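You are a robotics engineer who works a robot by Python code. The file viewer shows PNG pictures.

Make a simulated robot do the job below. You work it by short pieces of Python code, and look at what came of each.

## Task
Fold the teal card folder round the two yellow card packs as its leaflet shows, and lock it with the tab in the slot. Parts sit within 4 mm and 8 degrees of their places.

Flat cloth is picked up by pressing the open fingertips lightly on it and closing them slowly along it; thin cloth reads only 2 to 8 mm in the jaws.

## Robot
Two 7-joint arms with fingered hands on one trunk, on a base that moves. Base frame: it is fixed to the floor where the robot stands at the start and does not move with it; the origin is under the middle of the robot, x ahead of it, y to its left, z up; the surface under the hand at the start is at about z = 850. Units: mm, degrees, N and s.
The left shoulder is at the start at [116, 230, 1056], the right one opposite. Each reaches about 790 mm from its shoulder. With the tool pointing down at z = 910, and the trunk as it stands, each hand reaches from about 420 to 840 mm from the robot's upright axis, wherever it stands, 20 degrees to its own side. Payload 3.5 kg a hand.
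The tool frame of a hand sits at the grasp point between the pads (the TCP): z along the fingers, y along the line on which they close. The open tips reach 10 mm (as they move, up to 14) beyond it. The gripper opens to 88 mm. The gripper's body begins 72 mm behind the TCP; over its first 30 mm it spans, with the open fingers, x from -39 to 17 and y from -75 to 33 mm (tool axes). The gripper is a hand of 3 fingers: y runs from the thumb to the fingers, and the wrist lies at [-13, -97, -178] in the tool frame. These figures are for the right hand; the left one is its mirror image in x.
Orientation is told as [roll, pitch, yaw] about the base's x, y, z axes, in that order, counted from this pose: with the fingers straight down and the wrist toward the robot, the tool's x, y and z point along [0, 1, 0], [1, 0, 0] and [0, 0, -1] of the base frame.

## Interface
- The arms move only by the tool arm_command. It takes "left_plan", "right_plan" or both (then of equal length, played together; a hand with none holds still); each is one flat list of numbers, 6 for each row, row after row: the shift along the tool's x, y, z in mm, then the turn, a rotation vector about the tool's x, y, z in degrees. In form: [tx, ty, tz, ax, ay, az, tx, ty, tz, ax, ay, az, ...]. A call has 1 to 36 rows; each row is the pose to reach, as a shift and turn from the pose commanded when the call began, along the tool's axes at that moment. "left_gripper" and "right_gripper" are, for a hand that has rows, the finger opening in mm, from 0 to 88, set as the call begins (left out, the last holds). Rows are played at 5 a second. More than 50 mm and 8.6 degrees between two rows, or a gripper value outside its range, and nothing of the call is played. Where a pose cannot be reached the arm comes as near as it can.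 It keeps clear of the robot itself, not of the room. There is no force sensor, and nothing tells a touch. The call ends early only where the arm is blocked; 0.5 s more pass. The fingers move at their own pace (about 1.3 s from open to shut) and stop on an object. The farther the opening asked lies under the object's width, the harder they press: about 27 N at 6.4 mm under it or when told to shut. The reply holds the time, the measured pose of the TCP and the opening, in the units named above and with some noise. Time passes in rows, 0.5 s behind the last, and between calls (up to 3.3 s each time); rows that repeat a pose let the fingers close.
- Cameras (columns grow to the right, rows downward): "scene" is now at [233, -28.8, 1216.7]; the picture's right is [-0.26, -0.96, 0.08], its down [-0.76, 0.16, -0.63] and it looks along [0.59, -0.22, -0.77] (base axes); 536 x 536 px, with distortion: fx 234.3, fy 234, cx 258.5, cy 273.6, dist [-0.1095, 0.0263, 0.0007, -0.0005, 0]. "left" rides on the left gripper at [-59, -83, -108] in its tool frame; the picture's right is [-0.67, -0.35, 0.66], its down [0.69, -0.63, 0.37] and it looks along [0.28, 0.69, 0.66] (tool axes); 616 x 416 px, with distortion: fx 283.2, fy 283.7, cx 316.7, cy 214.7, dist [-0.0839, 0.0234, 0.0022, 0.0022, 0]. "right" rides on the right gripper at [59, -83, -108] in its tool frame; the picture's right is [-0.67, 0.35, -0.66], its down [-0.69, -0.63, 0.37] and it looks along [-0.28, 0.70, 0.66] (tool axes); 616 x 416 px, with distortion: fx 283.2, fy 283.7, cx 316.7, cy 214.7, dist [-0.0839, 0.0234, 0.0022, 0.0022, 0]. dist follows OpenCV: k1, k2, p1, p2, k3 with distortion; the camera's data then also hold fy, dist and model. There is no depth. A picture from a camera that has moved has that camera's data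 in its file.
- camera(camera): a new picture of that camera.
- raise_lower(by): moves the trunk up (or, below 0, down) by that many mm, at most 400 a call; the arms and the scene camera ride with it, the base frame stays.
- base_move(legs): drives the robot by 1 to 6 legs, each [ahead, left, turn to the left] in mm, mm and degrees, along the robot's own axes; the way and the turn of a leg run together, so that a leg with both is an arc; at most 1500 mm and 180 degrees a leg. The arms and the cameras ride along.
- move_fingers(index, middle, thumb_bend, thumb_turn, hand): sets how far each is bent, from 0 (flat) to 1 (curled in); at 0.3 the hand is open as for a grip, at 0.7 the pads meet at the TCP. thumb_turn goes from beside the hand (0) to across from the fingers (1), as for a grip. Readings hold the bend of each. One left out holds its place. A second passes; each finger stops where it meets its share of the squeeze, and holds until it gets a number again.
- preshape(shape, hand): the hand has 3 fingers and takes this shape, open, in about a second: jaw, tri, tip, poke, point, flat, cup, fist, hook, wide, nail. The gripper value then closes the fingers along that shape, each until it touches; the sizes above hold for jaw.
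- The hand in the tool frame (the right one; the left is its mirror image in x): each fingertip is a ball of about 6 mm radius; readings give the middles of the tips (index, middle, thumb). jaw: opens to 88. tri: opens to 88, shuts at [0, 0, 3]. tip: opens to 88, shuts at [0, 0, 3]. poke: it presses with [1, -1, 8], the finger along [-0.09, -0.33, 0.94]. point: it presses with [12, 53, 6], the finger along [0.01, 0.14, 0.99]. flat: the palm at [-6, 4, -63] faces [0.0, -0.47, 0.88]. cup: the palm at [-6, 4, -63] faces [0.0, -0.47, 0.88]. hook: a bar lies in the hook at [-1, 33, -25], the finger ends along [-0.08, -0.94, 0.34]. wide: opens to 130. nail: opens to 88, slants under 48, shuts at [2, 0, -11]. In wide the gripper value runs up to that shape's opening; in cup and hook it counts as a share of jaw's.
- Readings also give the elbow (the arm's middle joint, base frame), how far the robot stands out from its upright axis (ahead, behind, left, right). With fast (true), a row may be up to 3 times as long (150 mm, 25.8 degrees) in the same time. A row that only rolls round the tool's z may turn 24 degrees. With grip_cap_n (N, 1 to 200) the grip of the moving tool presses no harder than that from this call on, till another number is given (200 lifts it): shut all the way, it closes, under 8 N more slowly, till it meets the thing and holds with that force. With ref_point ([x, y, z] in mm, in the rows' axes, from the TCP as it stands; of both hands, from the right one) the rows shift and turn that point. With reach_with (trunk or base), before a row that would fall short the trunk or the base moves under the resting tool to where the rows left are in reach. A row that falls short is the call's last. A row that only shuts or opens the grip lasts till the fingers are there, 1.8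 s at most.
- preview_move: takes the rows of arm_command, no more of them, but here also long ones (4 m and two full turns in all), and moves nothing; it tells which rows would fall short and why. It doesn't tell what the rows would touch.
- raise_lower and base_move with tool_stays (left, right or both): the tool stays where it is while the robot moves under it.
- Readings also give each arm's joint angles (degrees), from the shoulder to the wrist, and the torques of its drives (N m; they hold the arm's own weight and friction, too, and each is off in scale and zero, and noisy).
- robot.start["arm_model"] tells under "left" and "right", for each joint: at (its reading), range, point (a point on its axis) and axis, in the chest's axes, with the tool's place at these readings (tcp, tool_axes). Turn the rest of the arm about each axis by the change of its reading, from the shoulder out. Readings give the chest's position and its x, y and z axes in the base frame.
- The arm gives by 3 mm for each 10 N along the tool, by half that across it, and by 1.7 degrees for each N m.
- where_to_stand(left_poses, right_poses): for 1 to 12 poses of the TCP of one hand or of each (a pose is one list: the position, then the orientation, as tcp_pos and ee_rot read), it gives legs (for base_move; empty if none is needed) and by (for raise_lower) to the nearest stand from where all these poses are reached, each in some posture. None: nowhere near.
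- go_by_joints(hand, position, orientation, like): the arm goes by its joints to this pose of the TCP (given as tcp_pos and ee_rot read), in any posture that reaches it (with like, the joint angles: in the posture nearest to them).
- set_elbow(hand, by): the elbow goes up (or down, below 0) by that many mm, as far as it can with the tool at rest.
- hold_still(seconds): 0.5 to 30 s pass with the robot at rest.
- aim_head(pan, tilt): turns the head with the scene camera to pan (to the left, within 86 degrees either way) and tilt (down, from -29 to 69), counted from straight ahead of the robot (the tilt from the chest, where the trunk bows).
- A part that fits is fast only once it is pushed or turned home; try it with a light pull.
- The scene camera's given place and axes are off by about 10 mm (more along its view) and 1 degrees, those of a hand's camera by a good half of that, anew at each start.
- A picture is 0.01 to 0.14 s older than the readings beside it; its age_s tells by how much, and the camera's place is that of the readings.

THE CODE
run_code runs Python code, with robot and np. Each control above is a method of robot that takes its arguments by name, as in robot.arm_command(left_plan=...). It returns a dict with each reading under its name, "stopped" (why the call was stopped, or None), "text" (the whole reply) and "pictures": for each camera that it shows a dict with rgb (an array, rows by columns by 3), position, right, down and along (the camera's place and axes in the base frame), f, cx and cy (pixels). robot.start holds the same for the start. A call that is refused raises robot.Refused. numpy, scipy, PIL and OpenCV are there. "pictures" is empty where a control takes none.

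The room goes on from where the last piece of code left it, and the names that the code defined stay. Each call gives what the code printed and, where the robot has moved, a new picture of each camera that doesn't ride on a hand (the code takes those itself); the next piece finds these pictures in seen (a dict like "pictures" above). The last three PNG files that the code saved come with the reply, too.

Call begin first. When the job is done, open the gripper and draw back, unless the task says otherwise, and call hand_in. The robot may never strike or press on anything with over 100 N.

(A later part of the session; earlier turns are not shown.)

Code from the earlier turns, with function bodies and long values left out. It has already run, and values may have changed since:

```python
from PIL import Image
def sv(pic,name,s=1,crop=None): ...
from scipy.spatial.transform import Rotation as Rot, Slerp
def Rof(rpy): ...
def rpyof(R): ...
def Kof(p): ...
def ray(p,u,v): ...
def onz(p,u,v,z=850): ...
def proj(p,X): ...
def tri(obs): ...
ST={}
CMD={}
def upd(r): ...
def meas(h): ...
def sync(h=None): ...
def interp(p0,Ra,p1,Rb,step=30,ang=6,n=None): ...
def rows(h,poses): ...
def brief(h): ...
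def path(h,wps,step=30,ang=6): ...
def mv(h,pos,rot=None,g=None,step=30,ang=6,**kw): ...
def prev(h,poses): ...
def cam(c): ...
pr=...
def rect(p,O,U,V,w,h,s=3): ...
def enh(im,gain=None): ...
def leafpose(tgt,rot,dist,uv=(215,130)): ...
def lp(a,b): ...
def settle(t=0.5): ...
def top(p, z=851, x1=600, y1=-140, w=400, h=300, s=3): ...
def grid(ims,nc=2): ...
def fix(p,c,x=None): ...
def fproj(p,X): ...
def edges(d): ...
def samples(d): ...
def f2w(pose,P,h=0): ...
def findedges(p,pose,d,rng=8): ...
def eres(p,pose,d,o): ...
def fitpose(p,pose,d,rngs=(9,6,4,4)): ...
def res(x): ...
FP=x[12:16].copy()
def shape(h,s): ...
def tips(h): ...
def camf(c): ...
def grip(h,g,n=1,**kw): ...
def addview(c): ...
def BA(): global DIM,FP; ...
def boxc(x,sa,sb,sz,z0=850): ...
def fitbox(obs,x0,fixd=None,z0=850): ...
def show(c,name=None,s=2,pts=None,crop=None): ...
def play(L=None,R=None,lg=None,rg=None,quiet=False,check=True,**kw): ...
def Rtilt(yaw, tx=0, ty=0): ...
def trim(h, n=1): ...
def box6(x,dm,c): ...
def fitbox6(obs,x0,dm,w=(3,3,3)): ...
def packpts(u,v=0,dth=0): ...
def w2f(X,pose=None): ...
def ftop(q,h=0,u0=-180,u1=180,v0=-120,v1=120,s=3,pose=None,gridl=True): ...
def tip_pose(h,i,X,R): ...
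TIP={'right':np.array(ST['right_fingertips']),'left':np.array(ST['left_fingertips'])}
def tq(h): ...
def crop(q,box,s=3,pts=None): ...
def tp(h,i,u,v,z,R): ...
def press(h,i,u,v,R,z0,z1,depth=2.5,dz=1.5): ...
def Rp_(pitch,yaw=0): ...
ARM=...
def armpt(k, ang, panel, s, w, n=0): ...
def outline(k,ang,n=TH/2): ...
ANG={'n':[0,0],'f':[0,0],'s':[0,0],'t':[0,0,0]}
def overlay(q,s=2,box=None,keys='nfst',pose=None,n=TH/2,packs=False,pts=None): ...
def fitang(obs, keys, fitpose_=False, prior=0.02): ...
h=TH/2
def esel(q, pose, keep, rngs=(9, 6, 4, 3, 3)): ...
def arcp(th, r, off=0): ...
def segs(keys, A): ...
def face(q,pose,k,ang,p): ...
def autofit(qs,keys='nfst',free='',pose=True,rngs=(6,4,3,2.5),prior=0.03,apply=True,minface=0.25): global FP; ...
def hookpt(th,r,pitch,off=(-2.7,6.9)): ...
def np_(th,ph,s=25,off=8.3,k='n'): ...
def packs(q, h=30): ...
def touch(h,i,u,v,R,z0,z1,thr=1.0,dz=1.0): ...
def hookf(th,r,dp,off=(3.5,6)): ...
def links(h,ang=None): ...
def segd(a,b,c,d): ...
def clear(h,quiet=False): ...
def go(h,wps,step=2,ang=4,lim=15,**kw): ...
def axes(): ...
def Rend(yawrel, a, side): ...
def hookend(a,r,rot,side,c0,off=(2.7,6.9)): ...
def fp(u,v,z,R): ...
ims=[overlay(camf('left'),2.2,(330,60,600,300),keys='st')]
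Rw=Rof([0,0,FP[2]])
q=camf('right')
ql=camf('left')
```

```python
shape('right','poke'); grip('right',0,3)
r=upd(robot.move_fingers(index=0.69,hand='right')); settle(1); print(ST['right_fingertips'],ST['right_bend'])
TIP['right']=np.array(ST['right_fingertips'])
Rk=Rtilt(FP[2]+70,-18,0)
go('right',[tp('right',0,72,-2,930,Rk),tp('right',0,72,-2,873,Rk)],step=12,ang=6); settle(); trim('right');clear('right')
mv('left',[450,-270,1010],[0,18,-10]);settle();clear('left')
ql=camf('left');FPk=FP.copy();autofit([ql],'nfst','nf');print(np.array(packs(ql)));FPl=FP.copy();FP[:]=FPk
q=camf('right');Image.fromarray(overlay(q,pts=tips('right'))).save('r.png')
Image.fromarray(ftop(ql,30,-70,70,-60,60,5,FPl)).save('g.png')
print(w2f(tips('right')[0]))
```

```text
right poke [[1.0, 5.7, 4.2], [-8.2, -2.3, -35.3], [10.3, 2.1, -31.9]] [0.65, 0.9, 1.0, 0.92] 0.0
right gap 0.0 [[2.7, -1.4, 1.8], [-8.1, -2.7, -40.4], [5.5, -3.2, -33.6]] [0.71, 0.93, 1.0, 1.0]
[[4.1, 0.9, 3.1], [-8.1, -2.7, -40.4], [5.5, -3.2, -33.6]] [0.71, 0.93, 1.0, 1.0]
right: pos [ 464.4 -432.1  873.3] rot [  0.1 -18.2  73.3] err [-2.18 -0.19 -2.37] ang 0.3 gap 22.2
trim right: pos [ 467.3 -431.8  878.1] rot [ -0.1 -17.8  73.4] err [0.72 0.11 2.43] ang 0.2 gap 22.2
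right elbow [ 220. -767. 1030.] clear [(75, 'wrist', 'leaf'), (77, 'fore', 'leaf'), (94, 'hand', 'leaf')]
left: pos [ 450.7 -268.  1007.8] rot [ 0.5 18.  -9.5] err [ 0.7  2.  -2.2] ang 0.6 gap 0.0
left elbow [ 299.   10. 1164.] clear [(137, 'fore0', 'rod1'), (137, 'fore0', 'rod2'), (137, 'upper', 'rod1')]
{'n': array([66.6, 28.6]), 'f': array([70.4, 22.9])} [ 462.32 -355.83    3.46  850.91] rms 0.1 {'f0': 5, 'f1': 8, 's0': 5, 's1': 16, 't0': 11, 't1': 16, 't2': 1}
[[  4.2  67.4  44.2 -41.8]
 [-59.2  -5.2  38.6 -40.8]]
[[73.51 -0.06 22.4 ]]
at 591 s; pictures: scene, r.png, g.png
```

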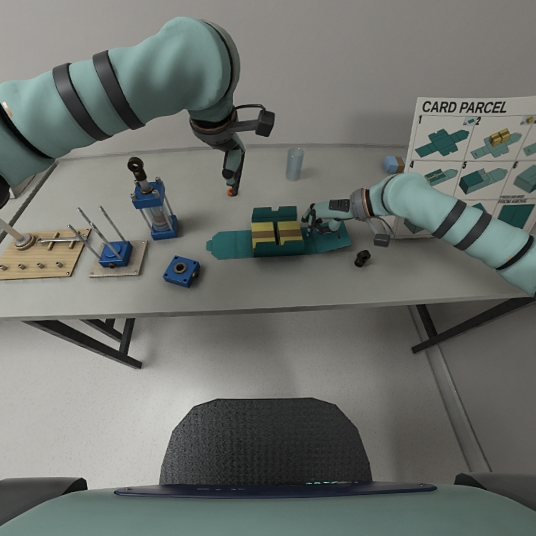

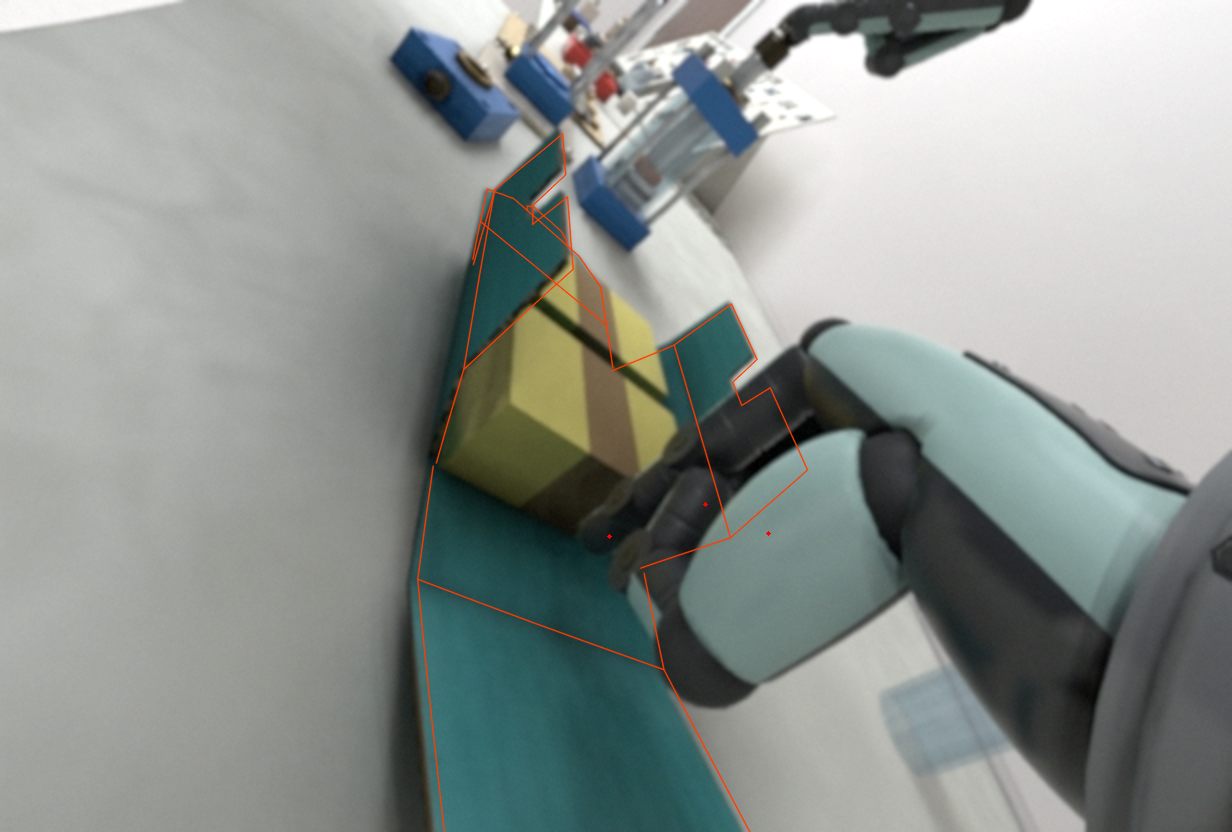

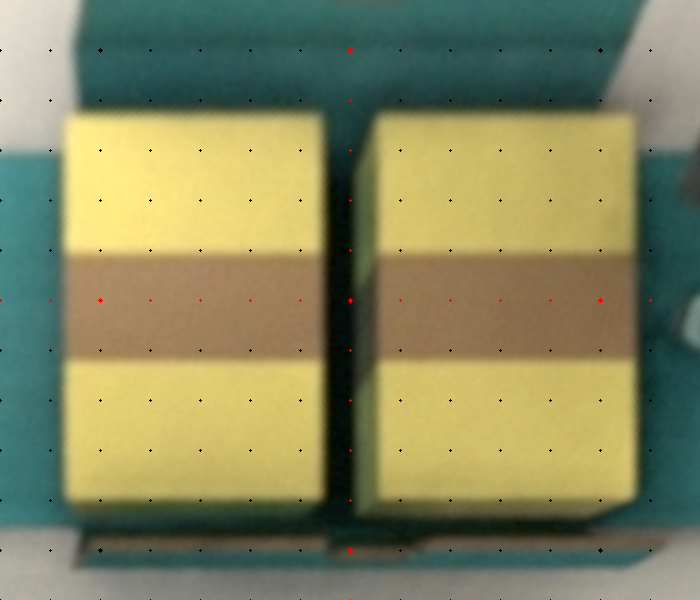

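```python
def packu(ql,pose):
    im=ftop(ql,30,-70,70,-60,60,5,pose,gridl=False).astype(float)
    out=[]
    for v0 in (25,-25):
        r_=im[(60-v0-3)*5:(60-v0+3)*5,:,0].mean(0);us=np.arange(700)/5-70
        m=r_>0.62*r_.max();e=us[1:][m[1:]!=m[:-1]];out.append(e.round(1).tolist())
    return out
print(packu(ql,FPl))
for u in [66,64,62.5,61,59.5,58,56.5]:
    go('right',[tp('right',0,u,-3,872,Rk)],step=1.5,quiet=True)
    ql=camf('left');e=packu(ql,FPl);print(u,w2f(tips('right')[0])[0],e)
    inner=np.mean([[x for x in r_ if 0<x<10][-1] for r_ in e])
    if inner<4.0: break
Image.fromarray(ftop(ql,30,-70,70,-60,60,5,FPl)).save('g.png')
```

```text
[[-57.4, -5.8, 5.6, 56.0], [-57.2, -5.6, 5.4, 57.0]]
66 [65.88 -3.7  22.6 ] [[-57.4, -5.8, 5.6, 55.8, 68.6], [-57.0, -5.6, 5.4, 56.8]]
64 [63.63 -2.77 22.8 ] [[-57.2, -5.8, 5.6, 53.8, 67.4, 68.6, 69.4, 69.6], [-57.0, -5.6, 5.6, 56.8]]
62.5 [63.34 -2.65 23.2 ] [[-57.2, -5.8, 5.6, 53.8, 65.4, 68.6], [-57.0, -5.6, 5.6, 56.8]]
61 [61.38 -1.93 22.61] [[-57.2, -5.6, 5.6, 51.6, 64.0, 66.2], [-57.0, -5.6, 5.4, 56.8]]
59.5 [58.58 -3.25 23.01] [[-57.4, -5.8, 4.0, 49.0, 60.4, 61.6], [-57.0, -5.6, 3.0, 54.2]]
at 596 s; pictures: scene, g.png
```

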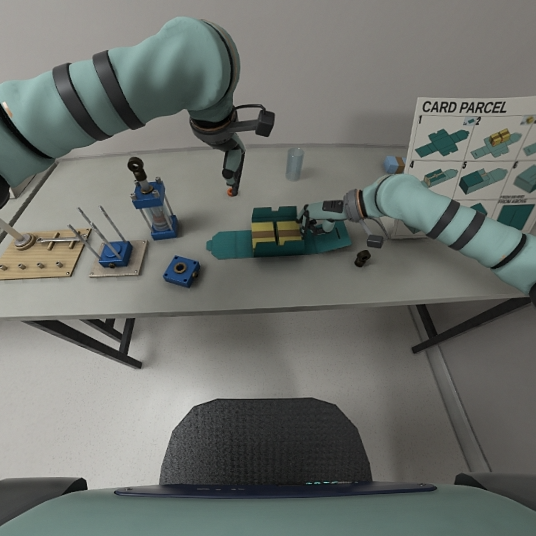

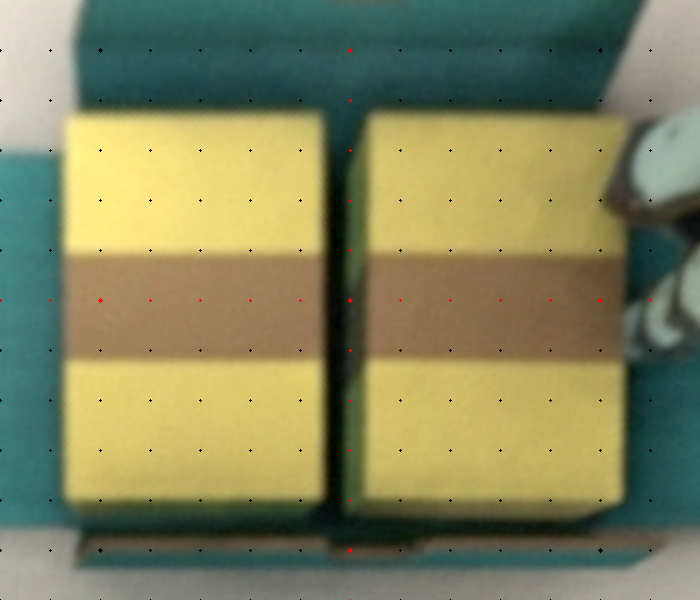

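```python
go('right',[tp('right',0,68,-3,873,Rk),tp('right',0,68,-3,900,Rk),tp('right',0,28,-18,897,Rk)],step=5,quiet=True)
zr=touch('right',0,28,-18,Rk,891,876,thr=3.2,dz=1.5);clear('right')
shape('left','nail'); grip('left',44,5)
r=upd(robot.move_fingers(index=0.95,hand='left')); settle(1); print(ST['left_fingertips'],ST['left_bend'])
TIP['left']=np.array(ST['left_fingertips'])
Rt=Rend(-72,0,-1)
go('left',[tp('left',2,-140,-25,990,Rof([0,5,-45])),tp('left',2,-166,-22,930,Rt),tp('left',2,-166,-22,875,Rt)],step=12,ang=5); settle(); trim('left');clear('left');print(ST['left_joint angles'])
ql=camf('left');q=camf('right');FPk=FP.copy();autofit([ql],'t','')
Image.fromarray(overlay(q)).save('r.png');Image.fromarray(overlay(ql,pts=tips('left'))).save('l.png')
```

```text
891.0 [ 28.87 -17.59  41.51] [4.1, 0.9, 3.1] [12.91  5.49  6.4   0.66] 0.0
889.5 [ 30.07 -17.45  38.8 ] [4.1, 0.9, 3.1] [12.23  6.34  6.56  0.78] 0.26
888.0 [ 29.39 -17.11  38.  ] [4.1, 0.9, 3.1] [12.16  5.6   6.66  0.68] 0.25
886.5 [ 28.83 -18.29  36.5 ] [4.1, 0.9, 3.1] [12.1   6.23  6.65  0.6 ] 0.28
885.0 [ 29.01 -16.89  37.  ] [4.1, 0.9, 3.1] [12.39  5.28  6.15  0.69] 0.38
883.5 [ 29.47 -17.52  35.  ] [4.1, 0.9, 3.1] [11.04  5.49  5.44  0.3 ] 1.42
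882.0 [ 27.93 -18.02  35.21] [4.1, 0.9, 3.1] [9.3  4.73 3.91 0.42] 3.05
880.5 [ 27.73 -17.92  35.12] [4.1, 0.9, 3.1] [8.4  4.97 2.98 0.18] 3.96
right elbow [ 233. -757. 1038.] clear [(117, 'fore', 'leaf'), (118, 'wrist', 'leaf'), (142, 'hand', 'leaf')]
left nail [[-0.5, 45.9, 3.0], [8.0, -2.3, -38.7], [0.3, -46.4, 1.4]] [0.33, 0.93, 0.33, 0.97] 79.4
left gap 44.7 [[-0.4, 28.1, -11.5], [6.6, -3.3, -38.9], [0.4, -28.9, -10.5]] [0.56, 0.93, 0.38, 1.0]
[[-4.2, -2.6, -29.2], [6.6, -3.3, -38.9], [0.4, -28.9, -10.5]] [0.86, 0.93, 0.38, 1.0]
left: pos [ 436.6 -220.   861.3] rot [  0.1   0.1 -68.5] err [-2.39 -0.31 -3.2 ] ang 0.1 gap 20.3
left elbow [226.  90. 987.] clear [(8, 'fore', 'rod2'), (24, 'wrist', 'cyl'), (25, 'fore', 'rod1')]
Traceback (most recent call last):
  File "code97", line 8, in <module>
    go('left',[tp('left',2,-140,-25,990,Rof([0,5,-45])),tp('left',2,-166,-22,930,Rt),tp('left',2,-166,-22,875,Rt)],step=12,ang=5); settle(); trim('left');clear('left');print(ST['left_joint angles'])
    ~~^^^^^^^^^^^^^^^^^^^^^^^^^^^^^^^^^^^^^^^^^^^^^^^^^^^^^^^^^^^^^^^^^^^^^^^^^^^^^^^^^^^^^^^^^^^^^^^^^^^^^^^^^^^^^^^^^^^^^^^^^^^
  File "code78", line 15, in go
    if clear(h,True)<lim: raise RuntimeError('clearance')
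                          ^^^^^^^^^^^^^^^^^^^^^^^^^^^^^^^
RuntimeError: clearance
at 615 s; pictures: scene
```

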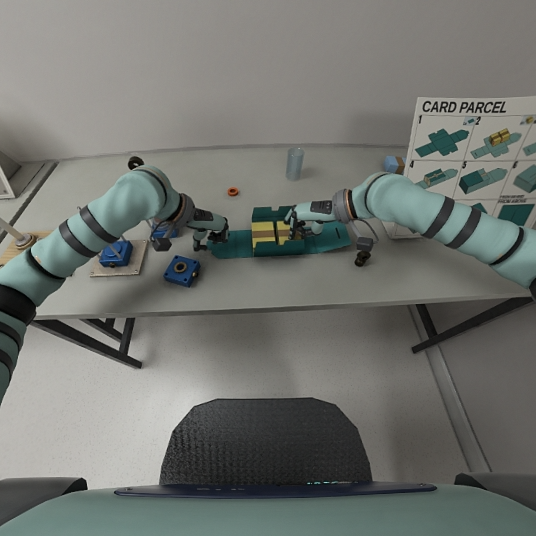

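```python
print(ST['left_joint angles'])
r=upd(robot.set_elbow(hand='left',by=120)); print(r['stopped'],ST['left_joint angles']);clear('left')
settle(); trim('left');clear('left')
ql=camf('left');q=camf('right');FPk=FP.copy();autofit([ql],'t','')
Image.fromarray(overlay(q)).save('r.png');Image.fromarray(overlay(ql,pts=tips('left'))).save('l.png')
```

```text
[57.3, 49.2, -40.4, 104.1, 99.3, -79.6, 8.1]
None [81.8, 62.1, -76.7, 104.8, 105.4, -48.7, 0.9]
left elbow [ 246.  105. 1101.] clear [(24, 'wrist', 'cyl'), (34, 'hand', 'cyl'), (36, 'fore', 'rod2')]
trim left: pos [ 439.1 -218.8  864.9] rot [  0.    0.  -68.3] err [0.11 0.89 0.4 ] ang 0.2 gap 20.3
left elbow [ 247.  104. 1101.] clear [(24, 'wrist', 'cyl'), (34, 'hand', 'cyl'), (37, 'fore', 'rod2')]
{} [ 461.79 -358.66    3.77  850.91] rms 0.11 {'t1': 9, 't0': 6}
at 618 s; pictures: scene, r.png, l.png
```

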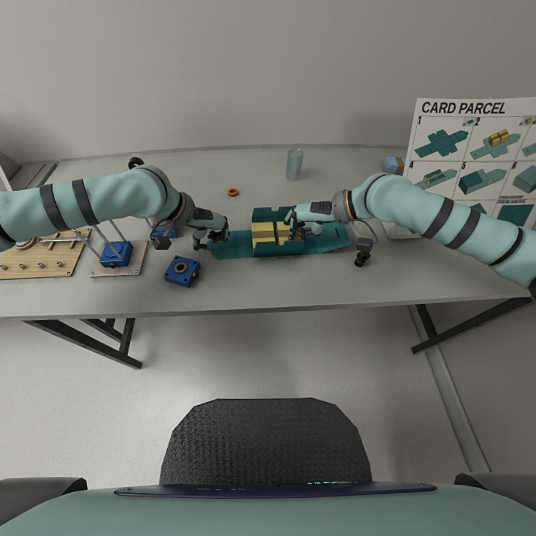

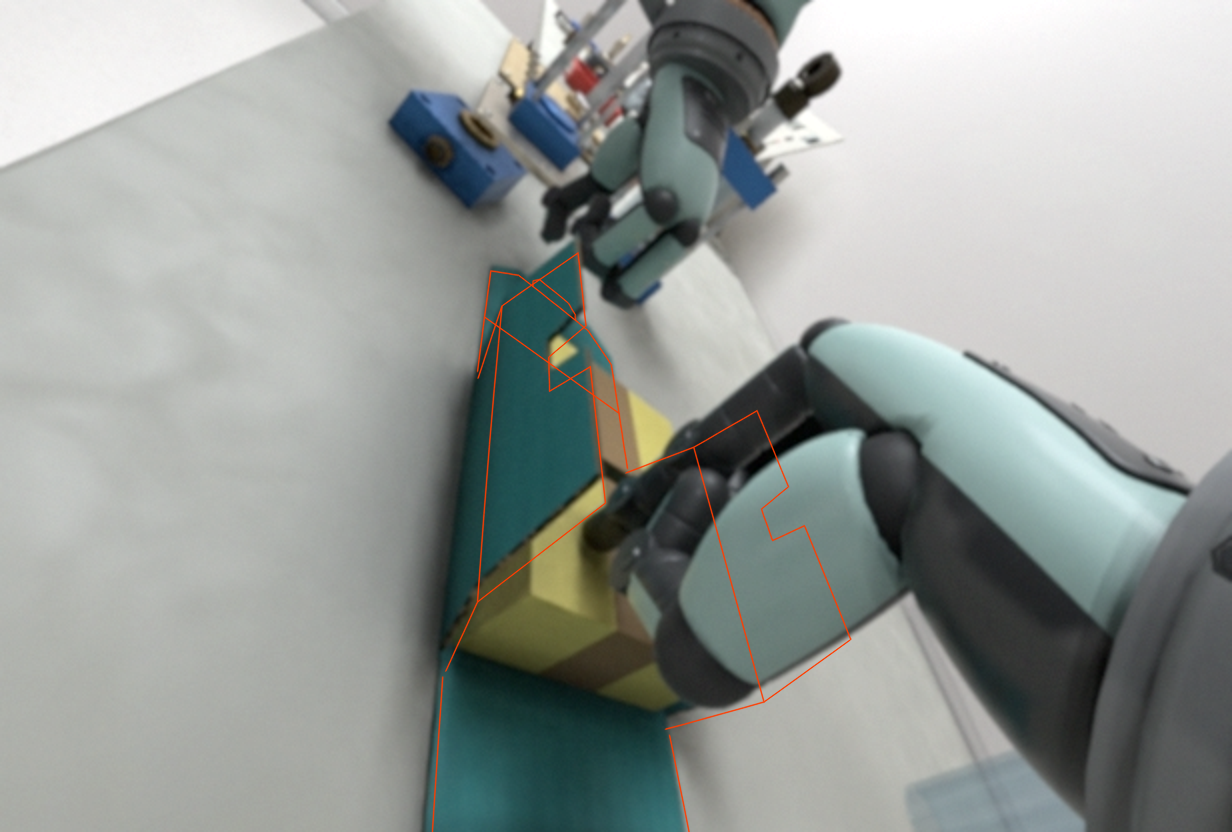

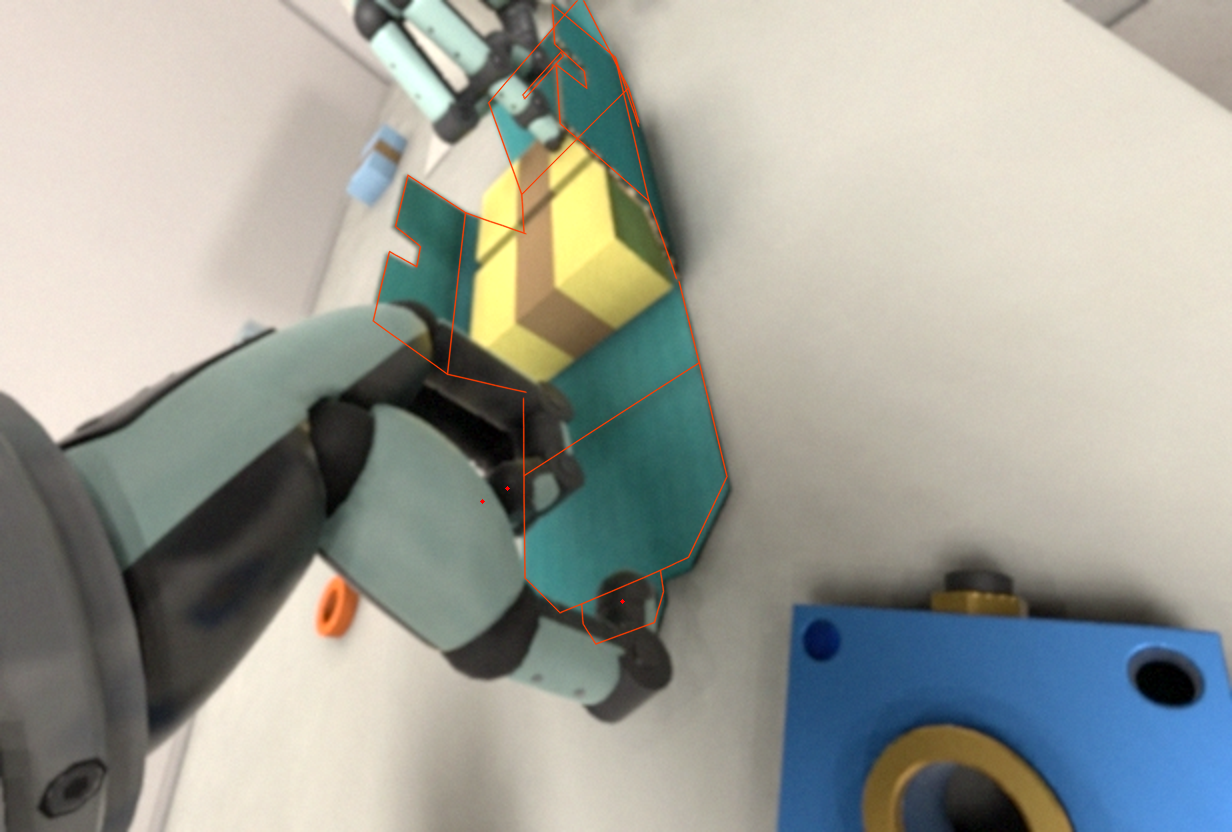

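```python
A,ps_=fitang([(ql,2,[('t',1,40.6,-41.9,h,(730,485)),('t',1,57.3,-25.3,h,(693,564)),('t',0,38,-41.9,h,(699,368)),('t',0,0,-41.9,h,(681,289))])],'',True)
FP[:3]=ps_[:3]
Rt=Rend(-72,0,-1)
go('left',[tp('left',2,-164,-22.5,864,Rt)],step=4,quiet=True,lim=10)
zl=touch('left',2,-164,-22.5,Rt,861,850,thr=0.7)
ims=[]
for u,z in [(-157,zl),(-152.5,zl),(-152.2,zl+4),(-151.8,zl+9)]:
    go('left',[tp('left',2,u,-22.5,z,Rt)],step=1.5,quiet=True,lim=10)
    t=tips('left')[2];print(u,z,w2f(t),ST['left_fingertips'][2],tq('left'),w2f(tips('right')[0]))
    q=camf('left');ims.append(overlay(q,2.5,(200,130,440,380),keys='t'))
Image.fromarray(grid(ims,2)).save('g.png')
```

```text
{} [ 462.68 -355.18    4.51  850.91] rms 0.77
left elbow [ 247.  104. 1096.] clear [(20, 'wrist', 'cyl'), (29, 'fore', 'rod2'), (30, 'hand', 'cyl')]
left elbow [ 247.  103. 1094.] clear [(19, 'wrist', 'cyl'), (27, 'fore', 'rod2'), (29, 'hand', 'cyl')]
861.0 [-165.04  -21.57   11.39] [0.4, -28.9, -10.5] [8.46 5.83 6.8  1.51] 0.0
left elbow [ 246.  104. 1094.] clear [(19, 'wrist', 'cyl'), (27, 'fore', 'rod2'), (29, 'hand', 'cyl')]
860.0 [-167.34  -21.49   10.79] [0.4, -28.9, -10.5] [9.03 4.87 6.47 0.78] -0.12
left elbow [ 247.  104. 1093.] clear [(18, 'wrist', 'cyl'), (25, 'fore', 'rod2'), (28, 'hand', 'cyl')]
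859.0 [-165.76  -20.51    9.09] [0.4, -28.9, -10.5] [9.03 5.79 6.5  1.55] -0.13
left elbow [ 247.  104. 1093.] clear [(18, 'wrist', 'cyl'), (25, 'fore', 'rod2'), (28, 'hand', 'cyl')]
858.0 [-165.69  -20.92    8.99] [0.4, -28.9, -10.5] [8.68 4.77 6.44 0.9 ] 0.07
left elbow [ 247.  103. 1092.] clear [(17, 'wrist', 'cyl'), (24, 'fore', 'rod2'), (27, 'hand', 'cyl')]
857.0 [-166.98  -18.21    8.09] [0.4, -28.9, -10.5] [8.65 5.76 6.53 1.43] 0.04
left elbow [ 247.  103. 1092.] clear [(17, 'wrist', 'cyl'), (24, 'fore', 'rod2'), (27, 'hand', 'cyl')]
856.0 [-167.31  -19.89    6.59] [0.4, -28.9, -10.5] [8.56 4.8  6.63 0.82] 0.04
left elbow [ 247.  103. 1091.] clear [(18, 'wrist', 'cyl'), (23, 'fore', 'rod2'), (28, 'hand', 'cyl')]
855.0 [-167.02  -21.31    6.49] [0.4, -28.9, -10.5] [8.51 5.57 6.43 1.44] 0.16
left elbow [ 247.  103. 1092.] clear [(18, 'wrist', 'cyl'), (23, 'fore', 'rod2'), (28, 'hand', 'cyl')]
854.0 [-165.33  -20.64    7.09] [-0.2, -29.0, -12.6] [8.12 4.11 5.68 0.82] 0.73
left elbow [ 250.   99. 1091.] clear [(20, 'wrist', 'cyl'), (25, 'fore', 'rod2'), (30, 'hand', 'cyl')]
-157 854.0 [[-159.97  -19.4     7.84]] [-0.2, -29.0, -12.6] [8.29 4.46 5.35 1.4 ] [[ 28.81 -20.79  35.89]]
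left elbow [ 252.   97. 1091.] clear [(23, 'wrist', 'cyl'), (27, 'fore', 'rod2'), (33, 'hand', 'cyl')]
-152.5 854.0 [[-158.87  -20.34    6.64]] [0.8, -30.1, -10.6] [8.37 2.82 5.55 2.8 ] [[ 30.61 -22.17  35.42]]
left elbow [ 252.   96. 1091.] clear [(24, 'wrist', 'cyl'), (27, 'fore', 'rod2'), (34, 'hand', 'cyl')]
-152.2 858.0 [[-156.7   -19.6     6.54]] [0.8, -30.1, -10.6] [9.03 4.18 7.03 2.34] [[ 30.7  -20.73  33.96]]
left elbow [ 253.   96. 1095.] clear [(27, 'wrist', 'cyl'), (32, 'fore', 'rod2'), (37, 'hand', 'cyl')]
-151.8 863.0 [[-155.3   -20.74   13.64]] [0.1, -30.3, -10.8] [9.85 3.39 7.46 2.28] [[ 31.11 -21.36  34.13]]
at 629 s; pictures: scene, g.png
```

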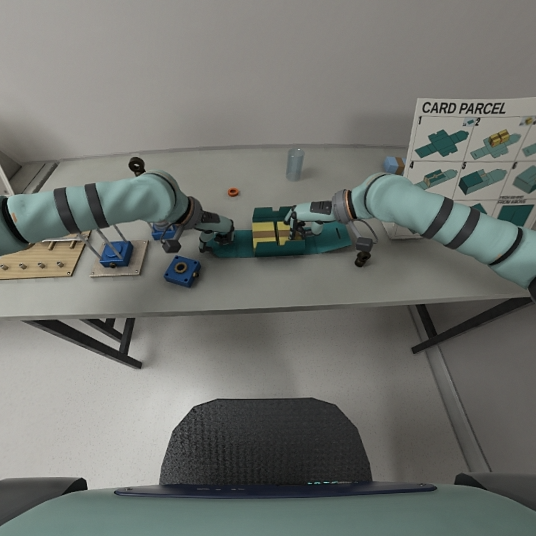

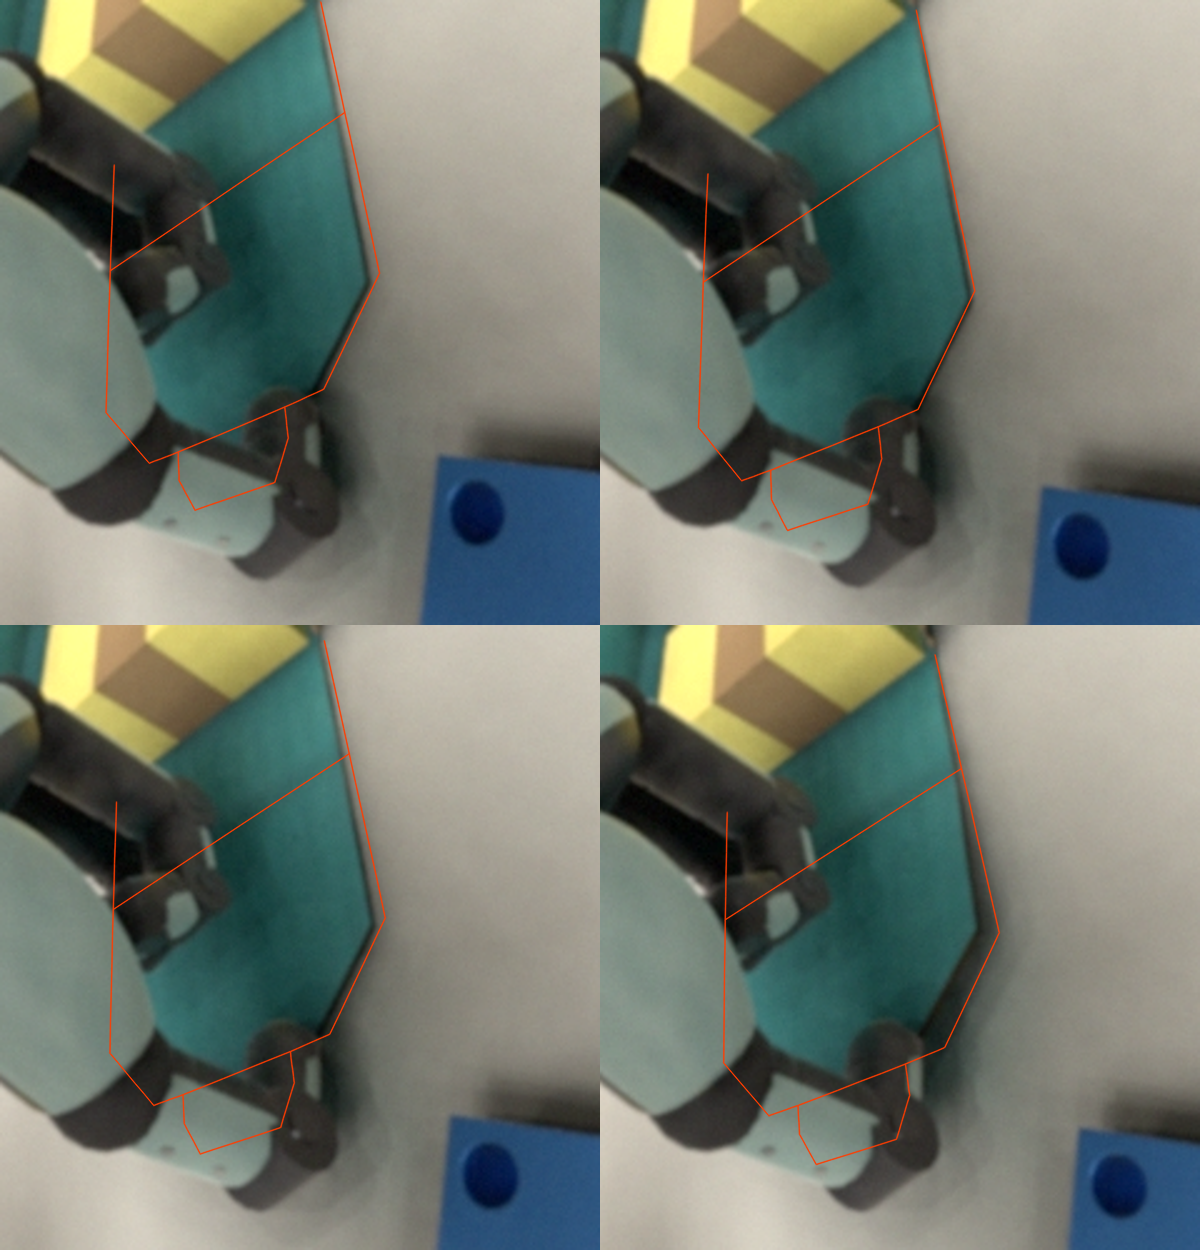

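```python
print(ARM)
ql=show('left');qr=show('right');qs=show('scene',s=2)
print(brief('left'),brief('right'))
print(w2f(tips('left')),w2f(tips('right')))
```

```text
{'n': {'d': (0, -1), 'o': 41.75, 'L': [33.05, 34.2]}, 'f': {'d': (0, 1), 'o': 41.75, 'L': [33.05, 34.2]}, 's': {'d': (1, 0), 'o': 57.2, 'L': [35.0, 79.6]}, 't': {'d': (-1, 0), 'o': 58.1, 'L': [38.0, 57.6, 13.0]}}
left: pos [ 441.3 -230.   853.7] rot [  0.1   0.1 -67.5] err [2.29 2.47 1.2 ] ang 0.1 gap 21.9 right: pos [ 447.4 -389.9  887.9] rot [ -0.1 -17.9  73.4] err [-0.54 -0.94  4.73] ang 0.2 gap 22.7
[[-134.66  -18.41   44.  ]
 [-131.57   -6.25   41.7 ]
 [-155.3   -20.74   13.64]] [[ 31.11 -21.36  34.13]
 [ 50.28 -15.88  74.62]
 [ 43.88 -27.97  67.97]]
at 629 s; pictures: l.png, r.png, s.png
```

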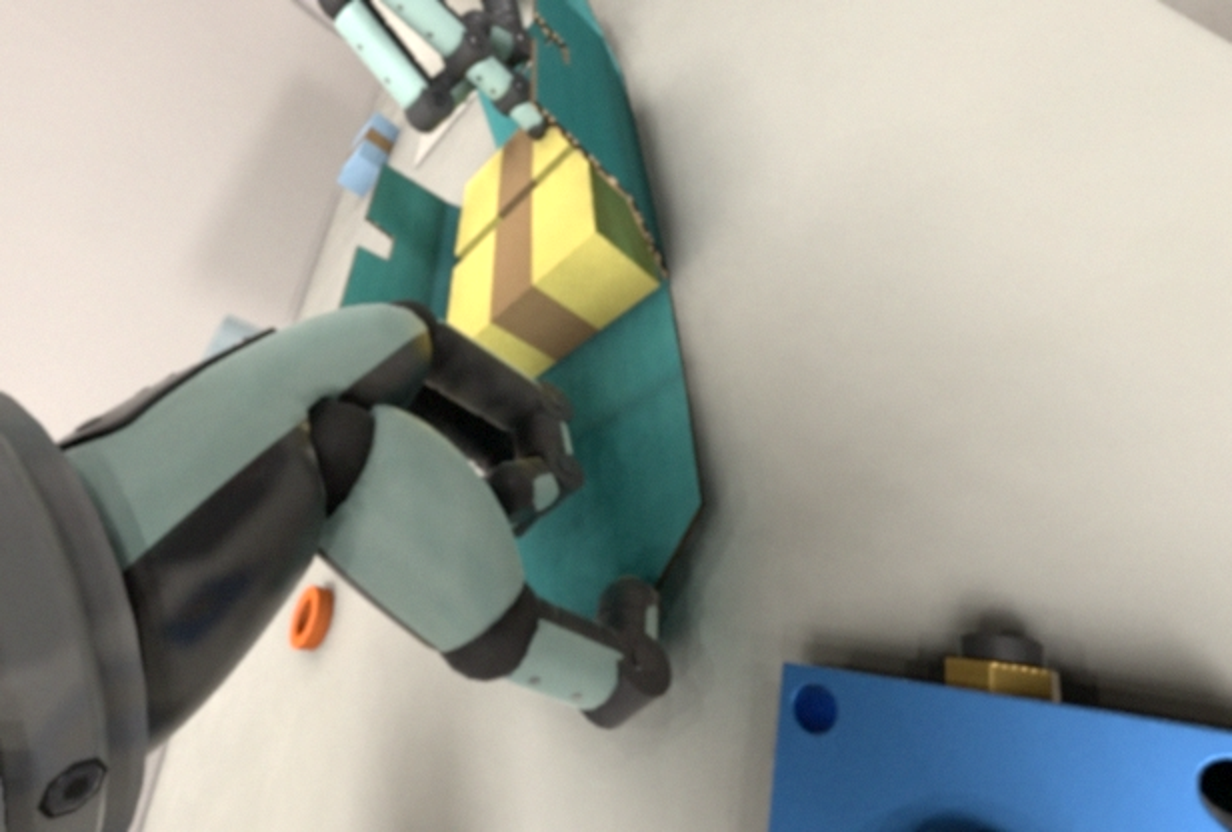

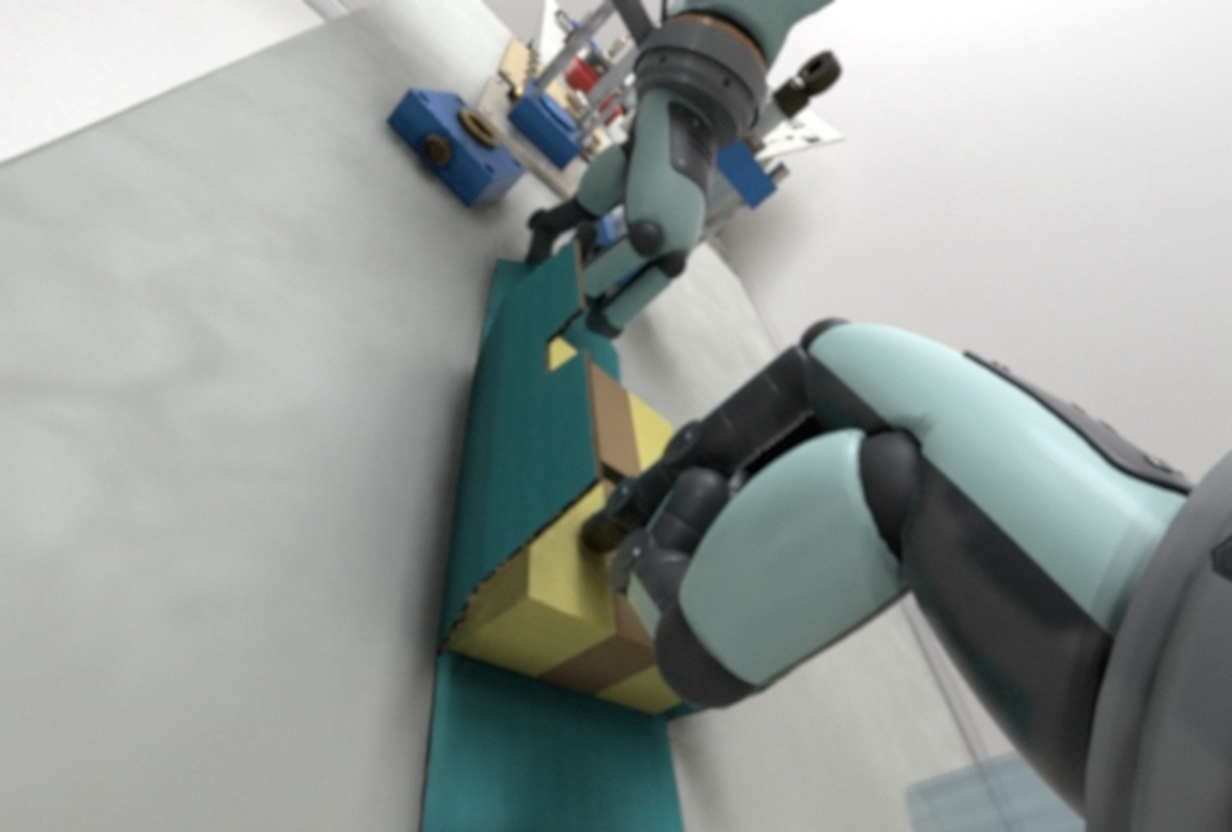

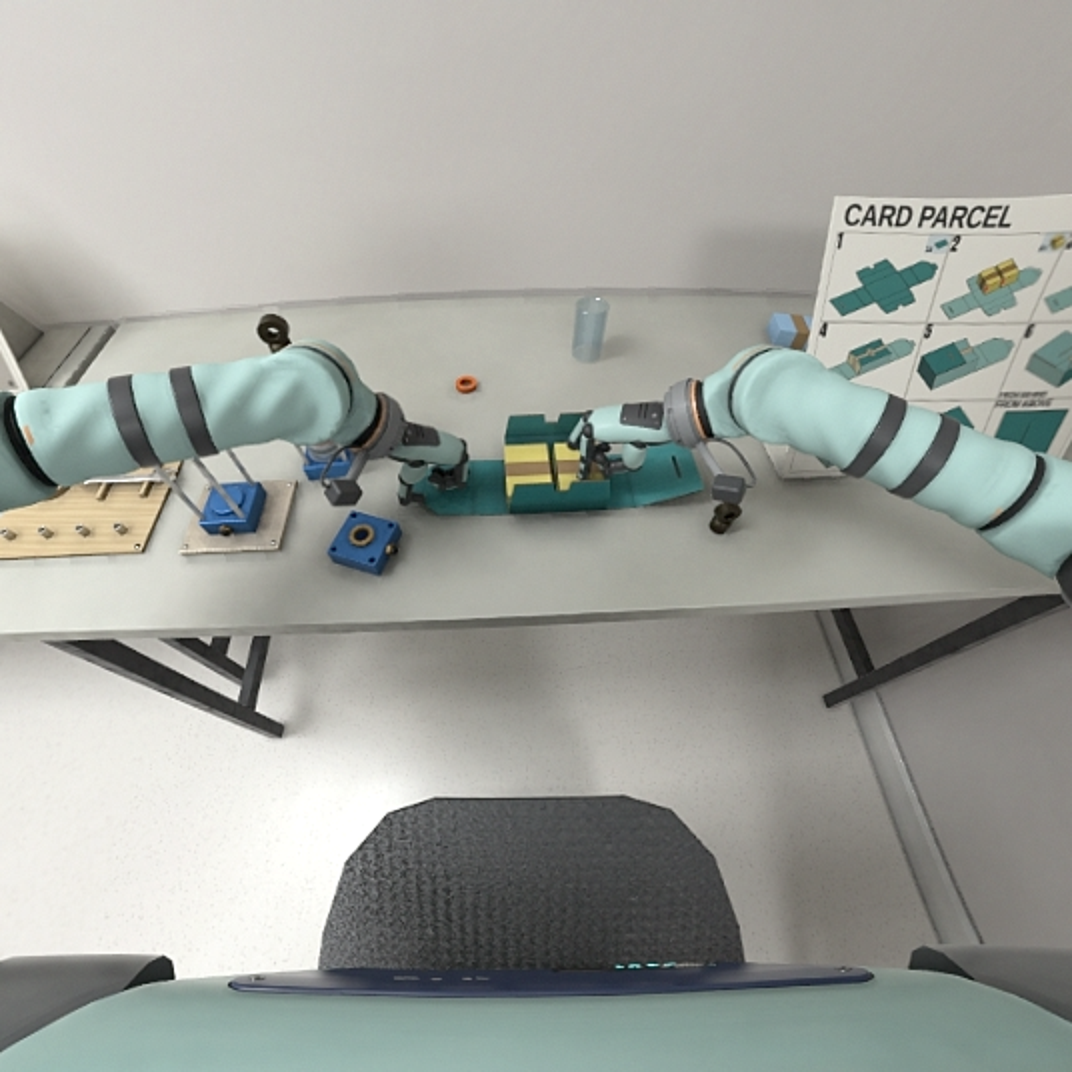

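```python
for a,r,rot in [(12,53.5,2),(20,54,7),(28,54.3,12)]:
    u,z=hookend(a,r,rot,-1,96.1)
    go('left',[tp('left',2,u,-22.5,z,Rend(-72,rot,-1))],step=2.5,ang=2,lim=10,quiet=True)
    print(a,round(u,1),round(z,1),w2f(tips('left'))[2],tq('left'))
ql=show('left',s=1.5);qr=show('right',s=1.5)
clear('left')
```

```text
left elbow [ 256.   92. 1101.] clear [(32, 'wrist', 'cyl'), (39, 'fore', 'rod2'), (42, 'hand', 'cyl')]
12 -150.9 868.1 [-154.94  -20.53   17.53] [9.68 2.7  7.01 1.79]
20 -148.7 875.7 [-153.4   -21.39   24.79] [9.7  3.41 7.02 0.87]
28 -145.3 882.8 [-146.99  -22.09   32.76] [9.76 4.56 6.89 0.85]
left elbow [ 276.   65. 1125.] clear [(58, 'wrist', 'cyl'), (67, 'hand', 'cyl'), (68, 'wrist', 'eye')]
at 632 s; pictures: scene, l.png, r.png
```

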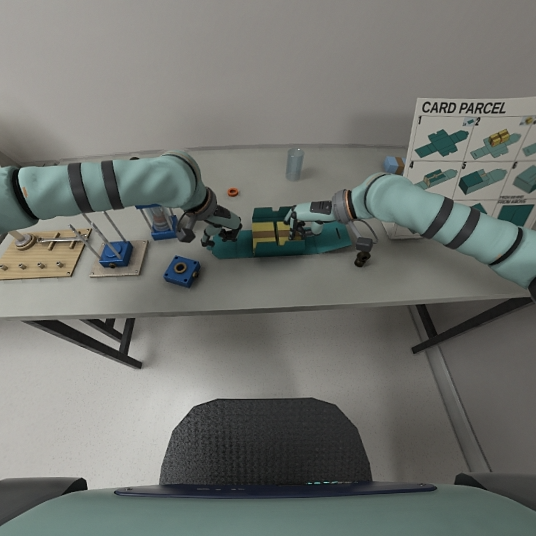

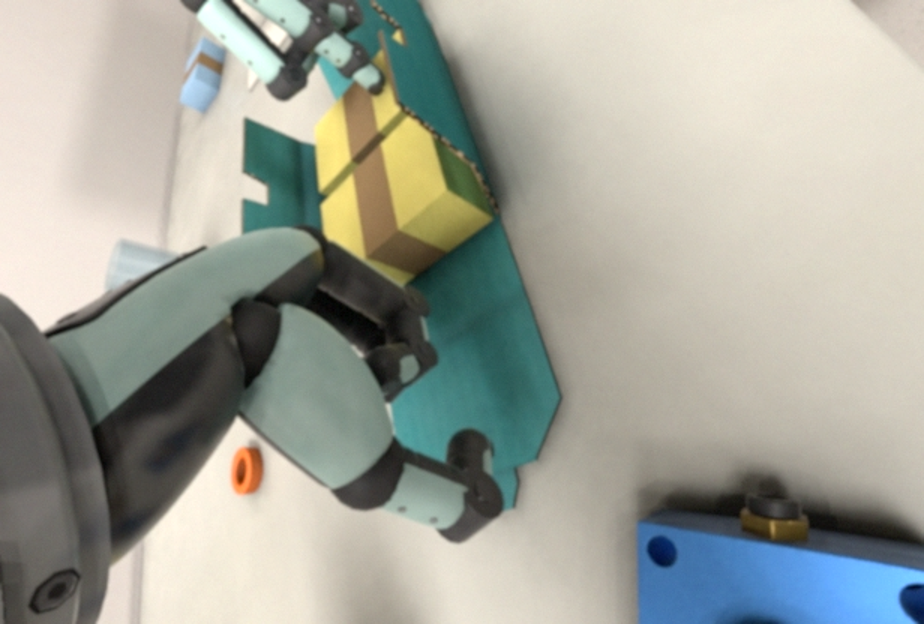

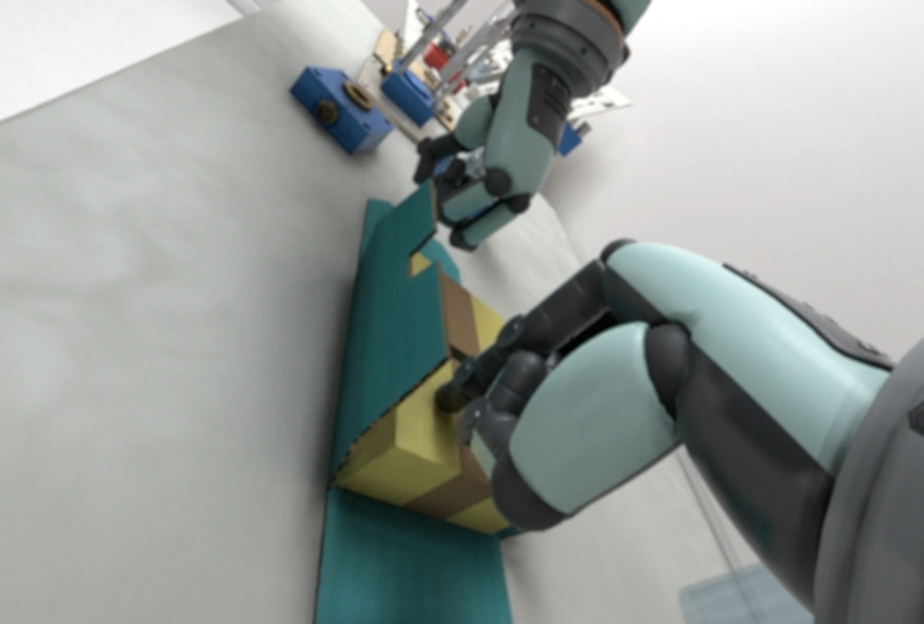

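```python
p,R=CMD['left']
go('left',[(p+[0,-5,50],R)],step=15,ang=5)
p,R=CMD['right']
go('right',[(p+[0,0,10],R)],step=3)
go('right',[(p+[0,-10,70],R)],step=15)
print(ST['left_joints'] if 'left_joints' in ST else [k for k in ST])
Rl4=Rot.from_rotvec(axes()[1]*np.radians(-20)).as_matrix()@Rof([0,0,FP[2]])
print(Rl4.round(2))
go('left',[fp(-90,0,990,Rof([-10,0,-35])),fp(-50,0,985,Rl4)],step=20,ang=6)
clear('left');clear('right')
ql=show('left',s=1.5);qr=show('right',s=1.5)
```

```text
left: pos [ 441.6 -240.5  918.6] rot [  3.8  11.6 -67.2] err [2.3  0.73 1.8 ] ang 0.2 gap 20.4
right: pos [ 446.4 -390.5  894.9] rot [ -0.1 -17.8  73.4] err [-1.54 -1.54  1.73] ang 0.2 gap 22.8
right: pos [ 447.4 -400.5  954.6] rot [ -0.2 -17.7  73.3] err [-0.54 -1.54  1.43] ang 0.4 gap 22.9
['stopped', 'text', 'time_s', 'left_tcp_pos', 'left_ee_rot', 'left_finger_gap', 'left_shape', 'left_bend', 'left_fingertips', 'left_joint angles', 'left_joint torques', 'left_elbow', 'right_tcp_pos', 'right_ee_rot', 'right_finger_gap', 'right_shape', 'right_bend', 'right_fingertips', 'right_joint angles', 'right_joint torques', 'right_elbow', 'trunk travel left (down, up)', 'robot x, y, heading', 'stands out', 'chest position', 'chest axes', 'head pan, tilt', "left joints allow a turn about the tool's z of", "right joints allow a turn about the tool's z of", 'right hand out of reach, approached as far as the arm can', 'stopped in row 10 (left hand)']
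[[-0.07  1.    0.03]
 [ 0.94  0.08 -0.34]
 [-0.34 -0.   -0.94]]
left: pos [ 462.5 -304.6  985.9] rot [-19.8  -0.1   4.2] err [3.75 0.74 0.9 ] ang 0.4 gap 20.4
left elbow [ 280.   34. 1204.] clear [(143, 'hand', 'cyl'), (145, 'hand', 'eye'), (152, 'wrist', 'eye')]
right elbow [ 235. -766. 1076.] clear [(140, 'wrist', 'leaf'), (142, 'fore', 'leaf'), (156, 'hand', 'leaf')]
at 640 s; pictures: scene, l.png, r.png
```

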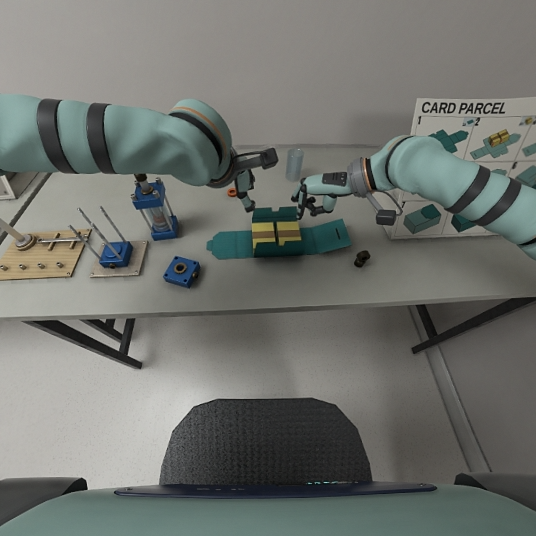

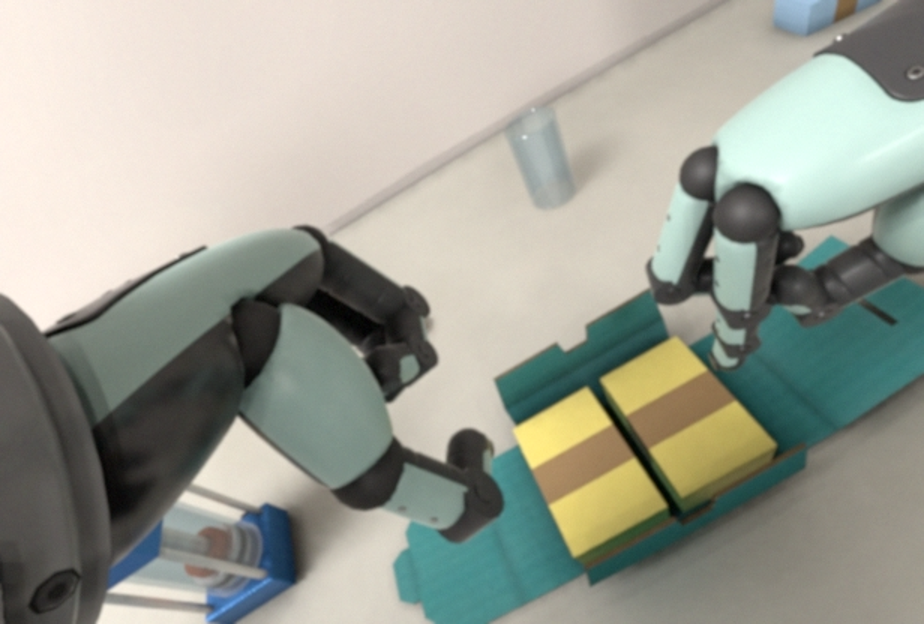

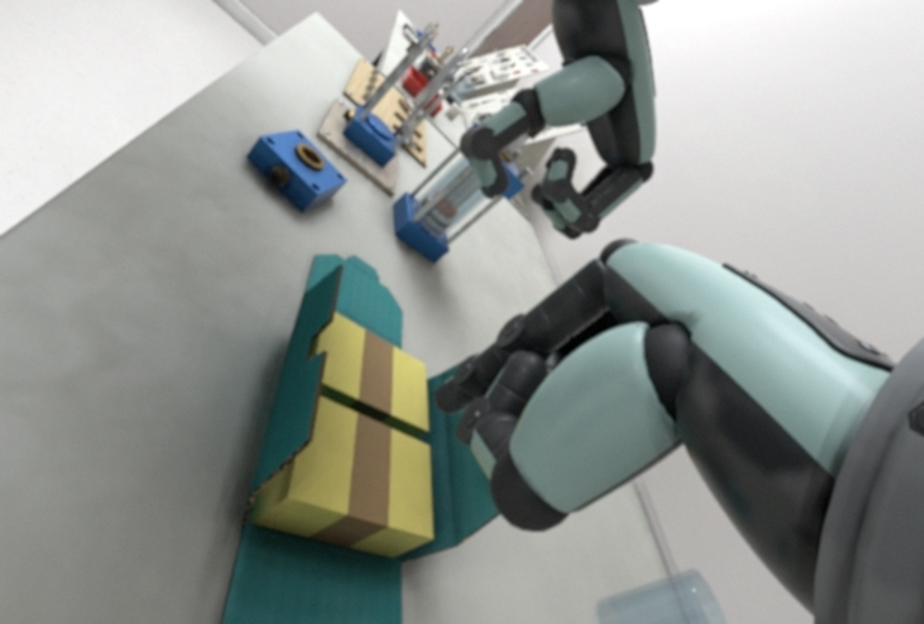

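```python
p,R=CMD['right']
go('right',[fp(115,0,965,R)],step=20)
shape('left','wide');TIP['left']=np.array(ST['left_fingertips'])
trim('left')
ql=camf('left');qr=camf('right')
autofit([ql,qr],keys='nfst',free='nfs')
Image.fromarray(overlay(ql,2)).save('l.png');Image.fromarray(overlay(qr,2)).save('r.png')
print(packu(ql,FP))
print(ST['left_joint angles'],ST['right_joint angles'])
```

```text
right: pos [ 471.8 -469.8  968.4] rot [  0.  -18.   73.4] err [0.07 0.03 3.4 ] ang 0.1 gap 22.9
left wide [[-5.3, 68.0, -10.1], [9.7, 69.1, -10.2], [-0.6, -69.8, -11.2]] [0.16, 0.17, 0.0, 1.0] 127.8
trim left: pos [ 456.4 -305.7  984.8] rot [-19.7  -0.1   4.7] err [-2.35 -0.36 -0.2 ] ang 0.4 gap 128.3
{'n': array([70.8, 21.1]), 'f': array([74.5, 16.6]), 's': array([ 2.3, 18.3])} [ 461.18 -357.93    3.3   850.91] rms 0.24 {'f0': 5, 'f1': 18, 's0': 21, 's1': 35, 't0': 8, 't1': 9}
[[-56.6, -5.0, 3.4, 54.6], [-56.0, -5.0, 3.0, 53.6]]
[109.1, 53.4, -87.0, 114.2, 81.5, -73.5, 127.8] [67.0, 67.6, -46.7, 98.9, 131.4, -59.0, -23.8]
at 643 s; pictures: scene, l.png, r.png
```

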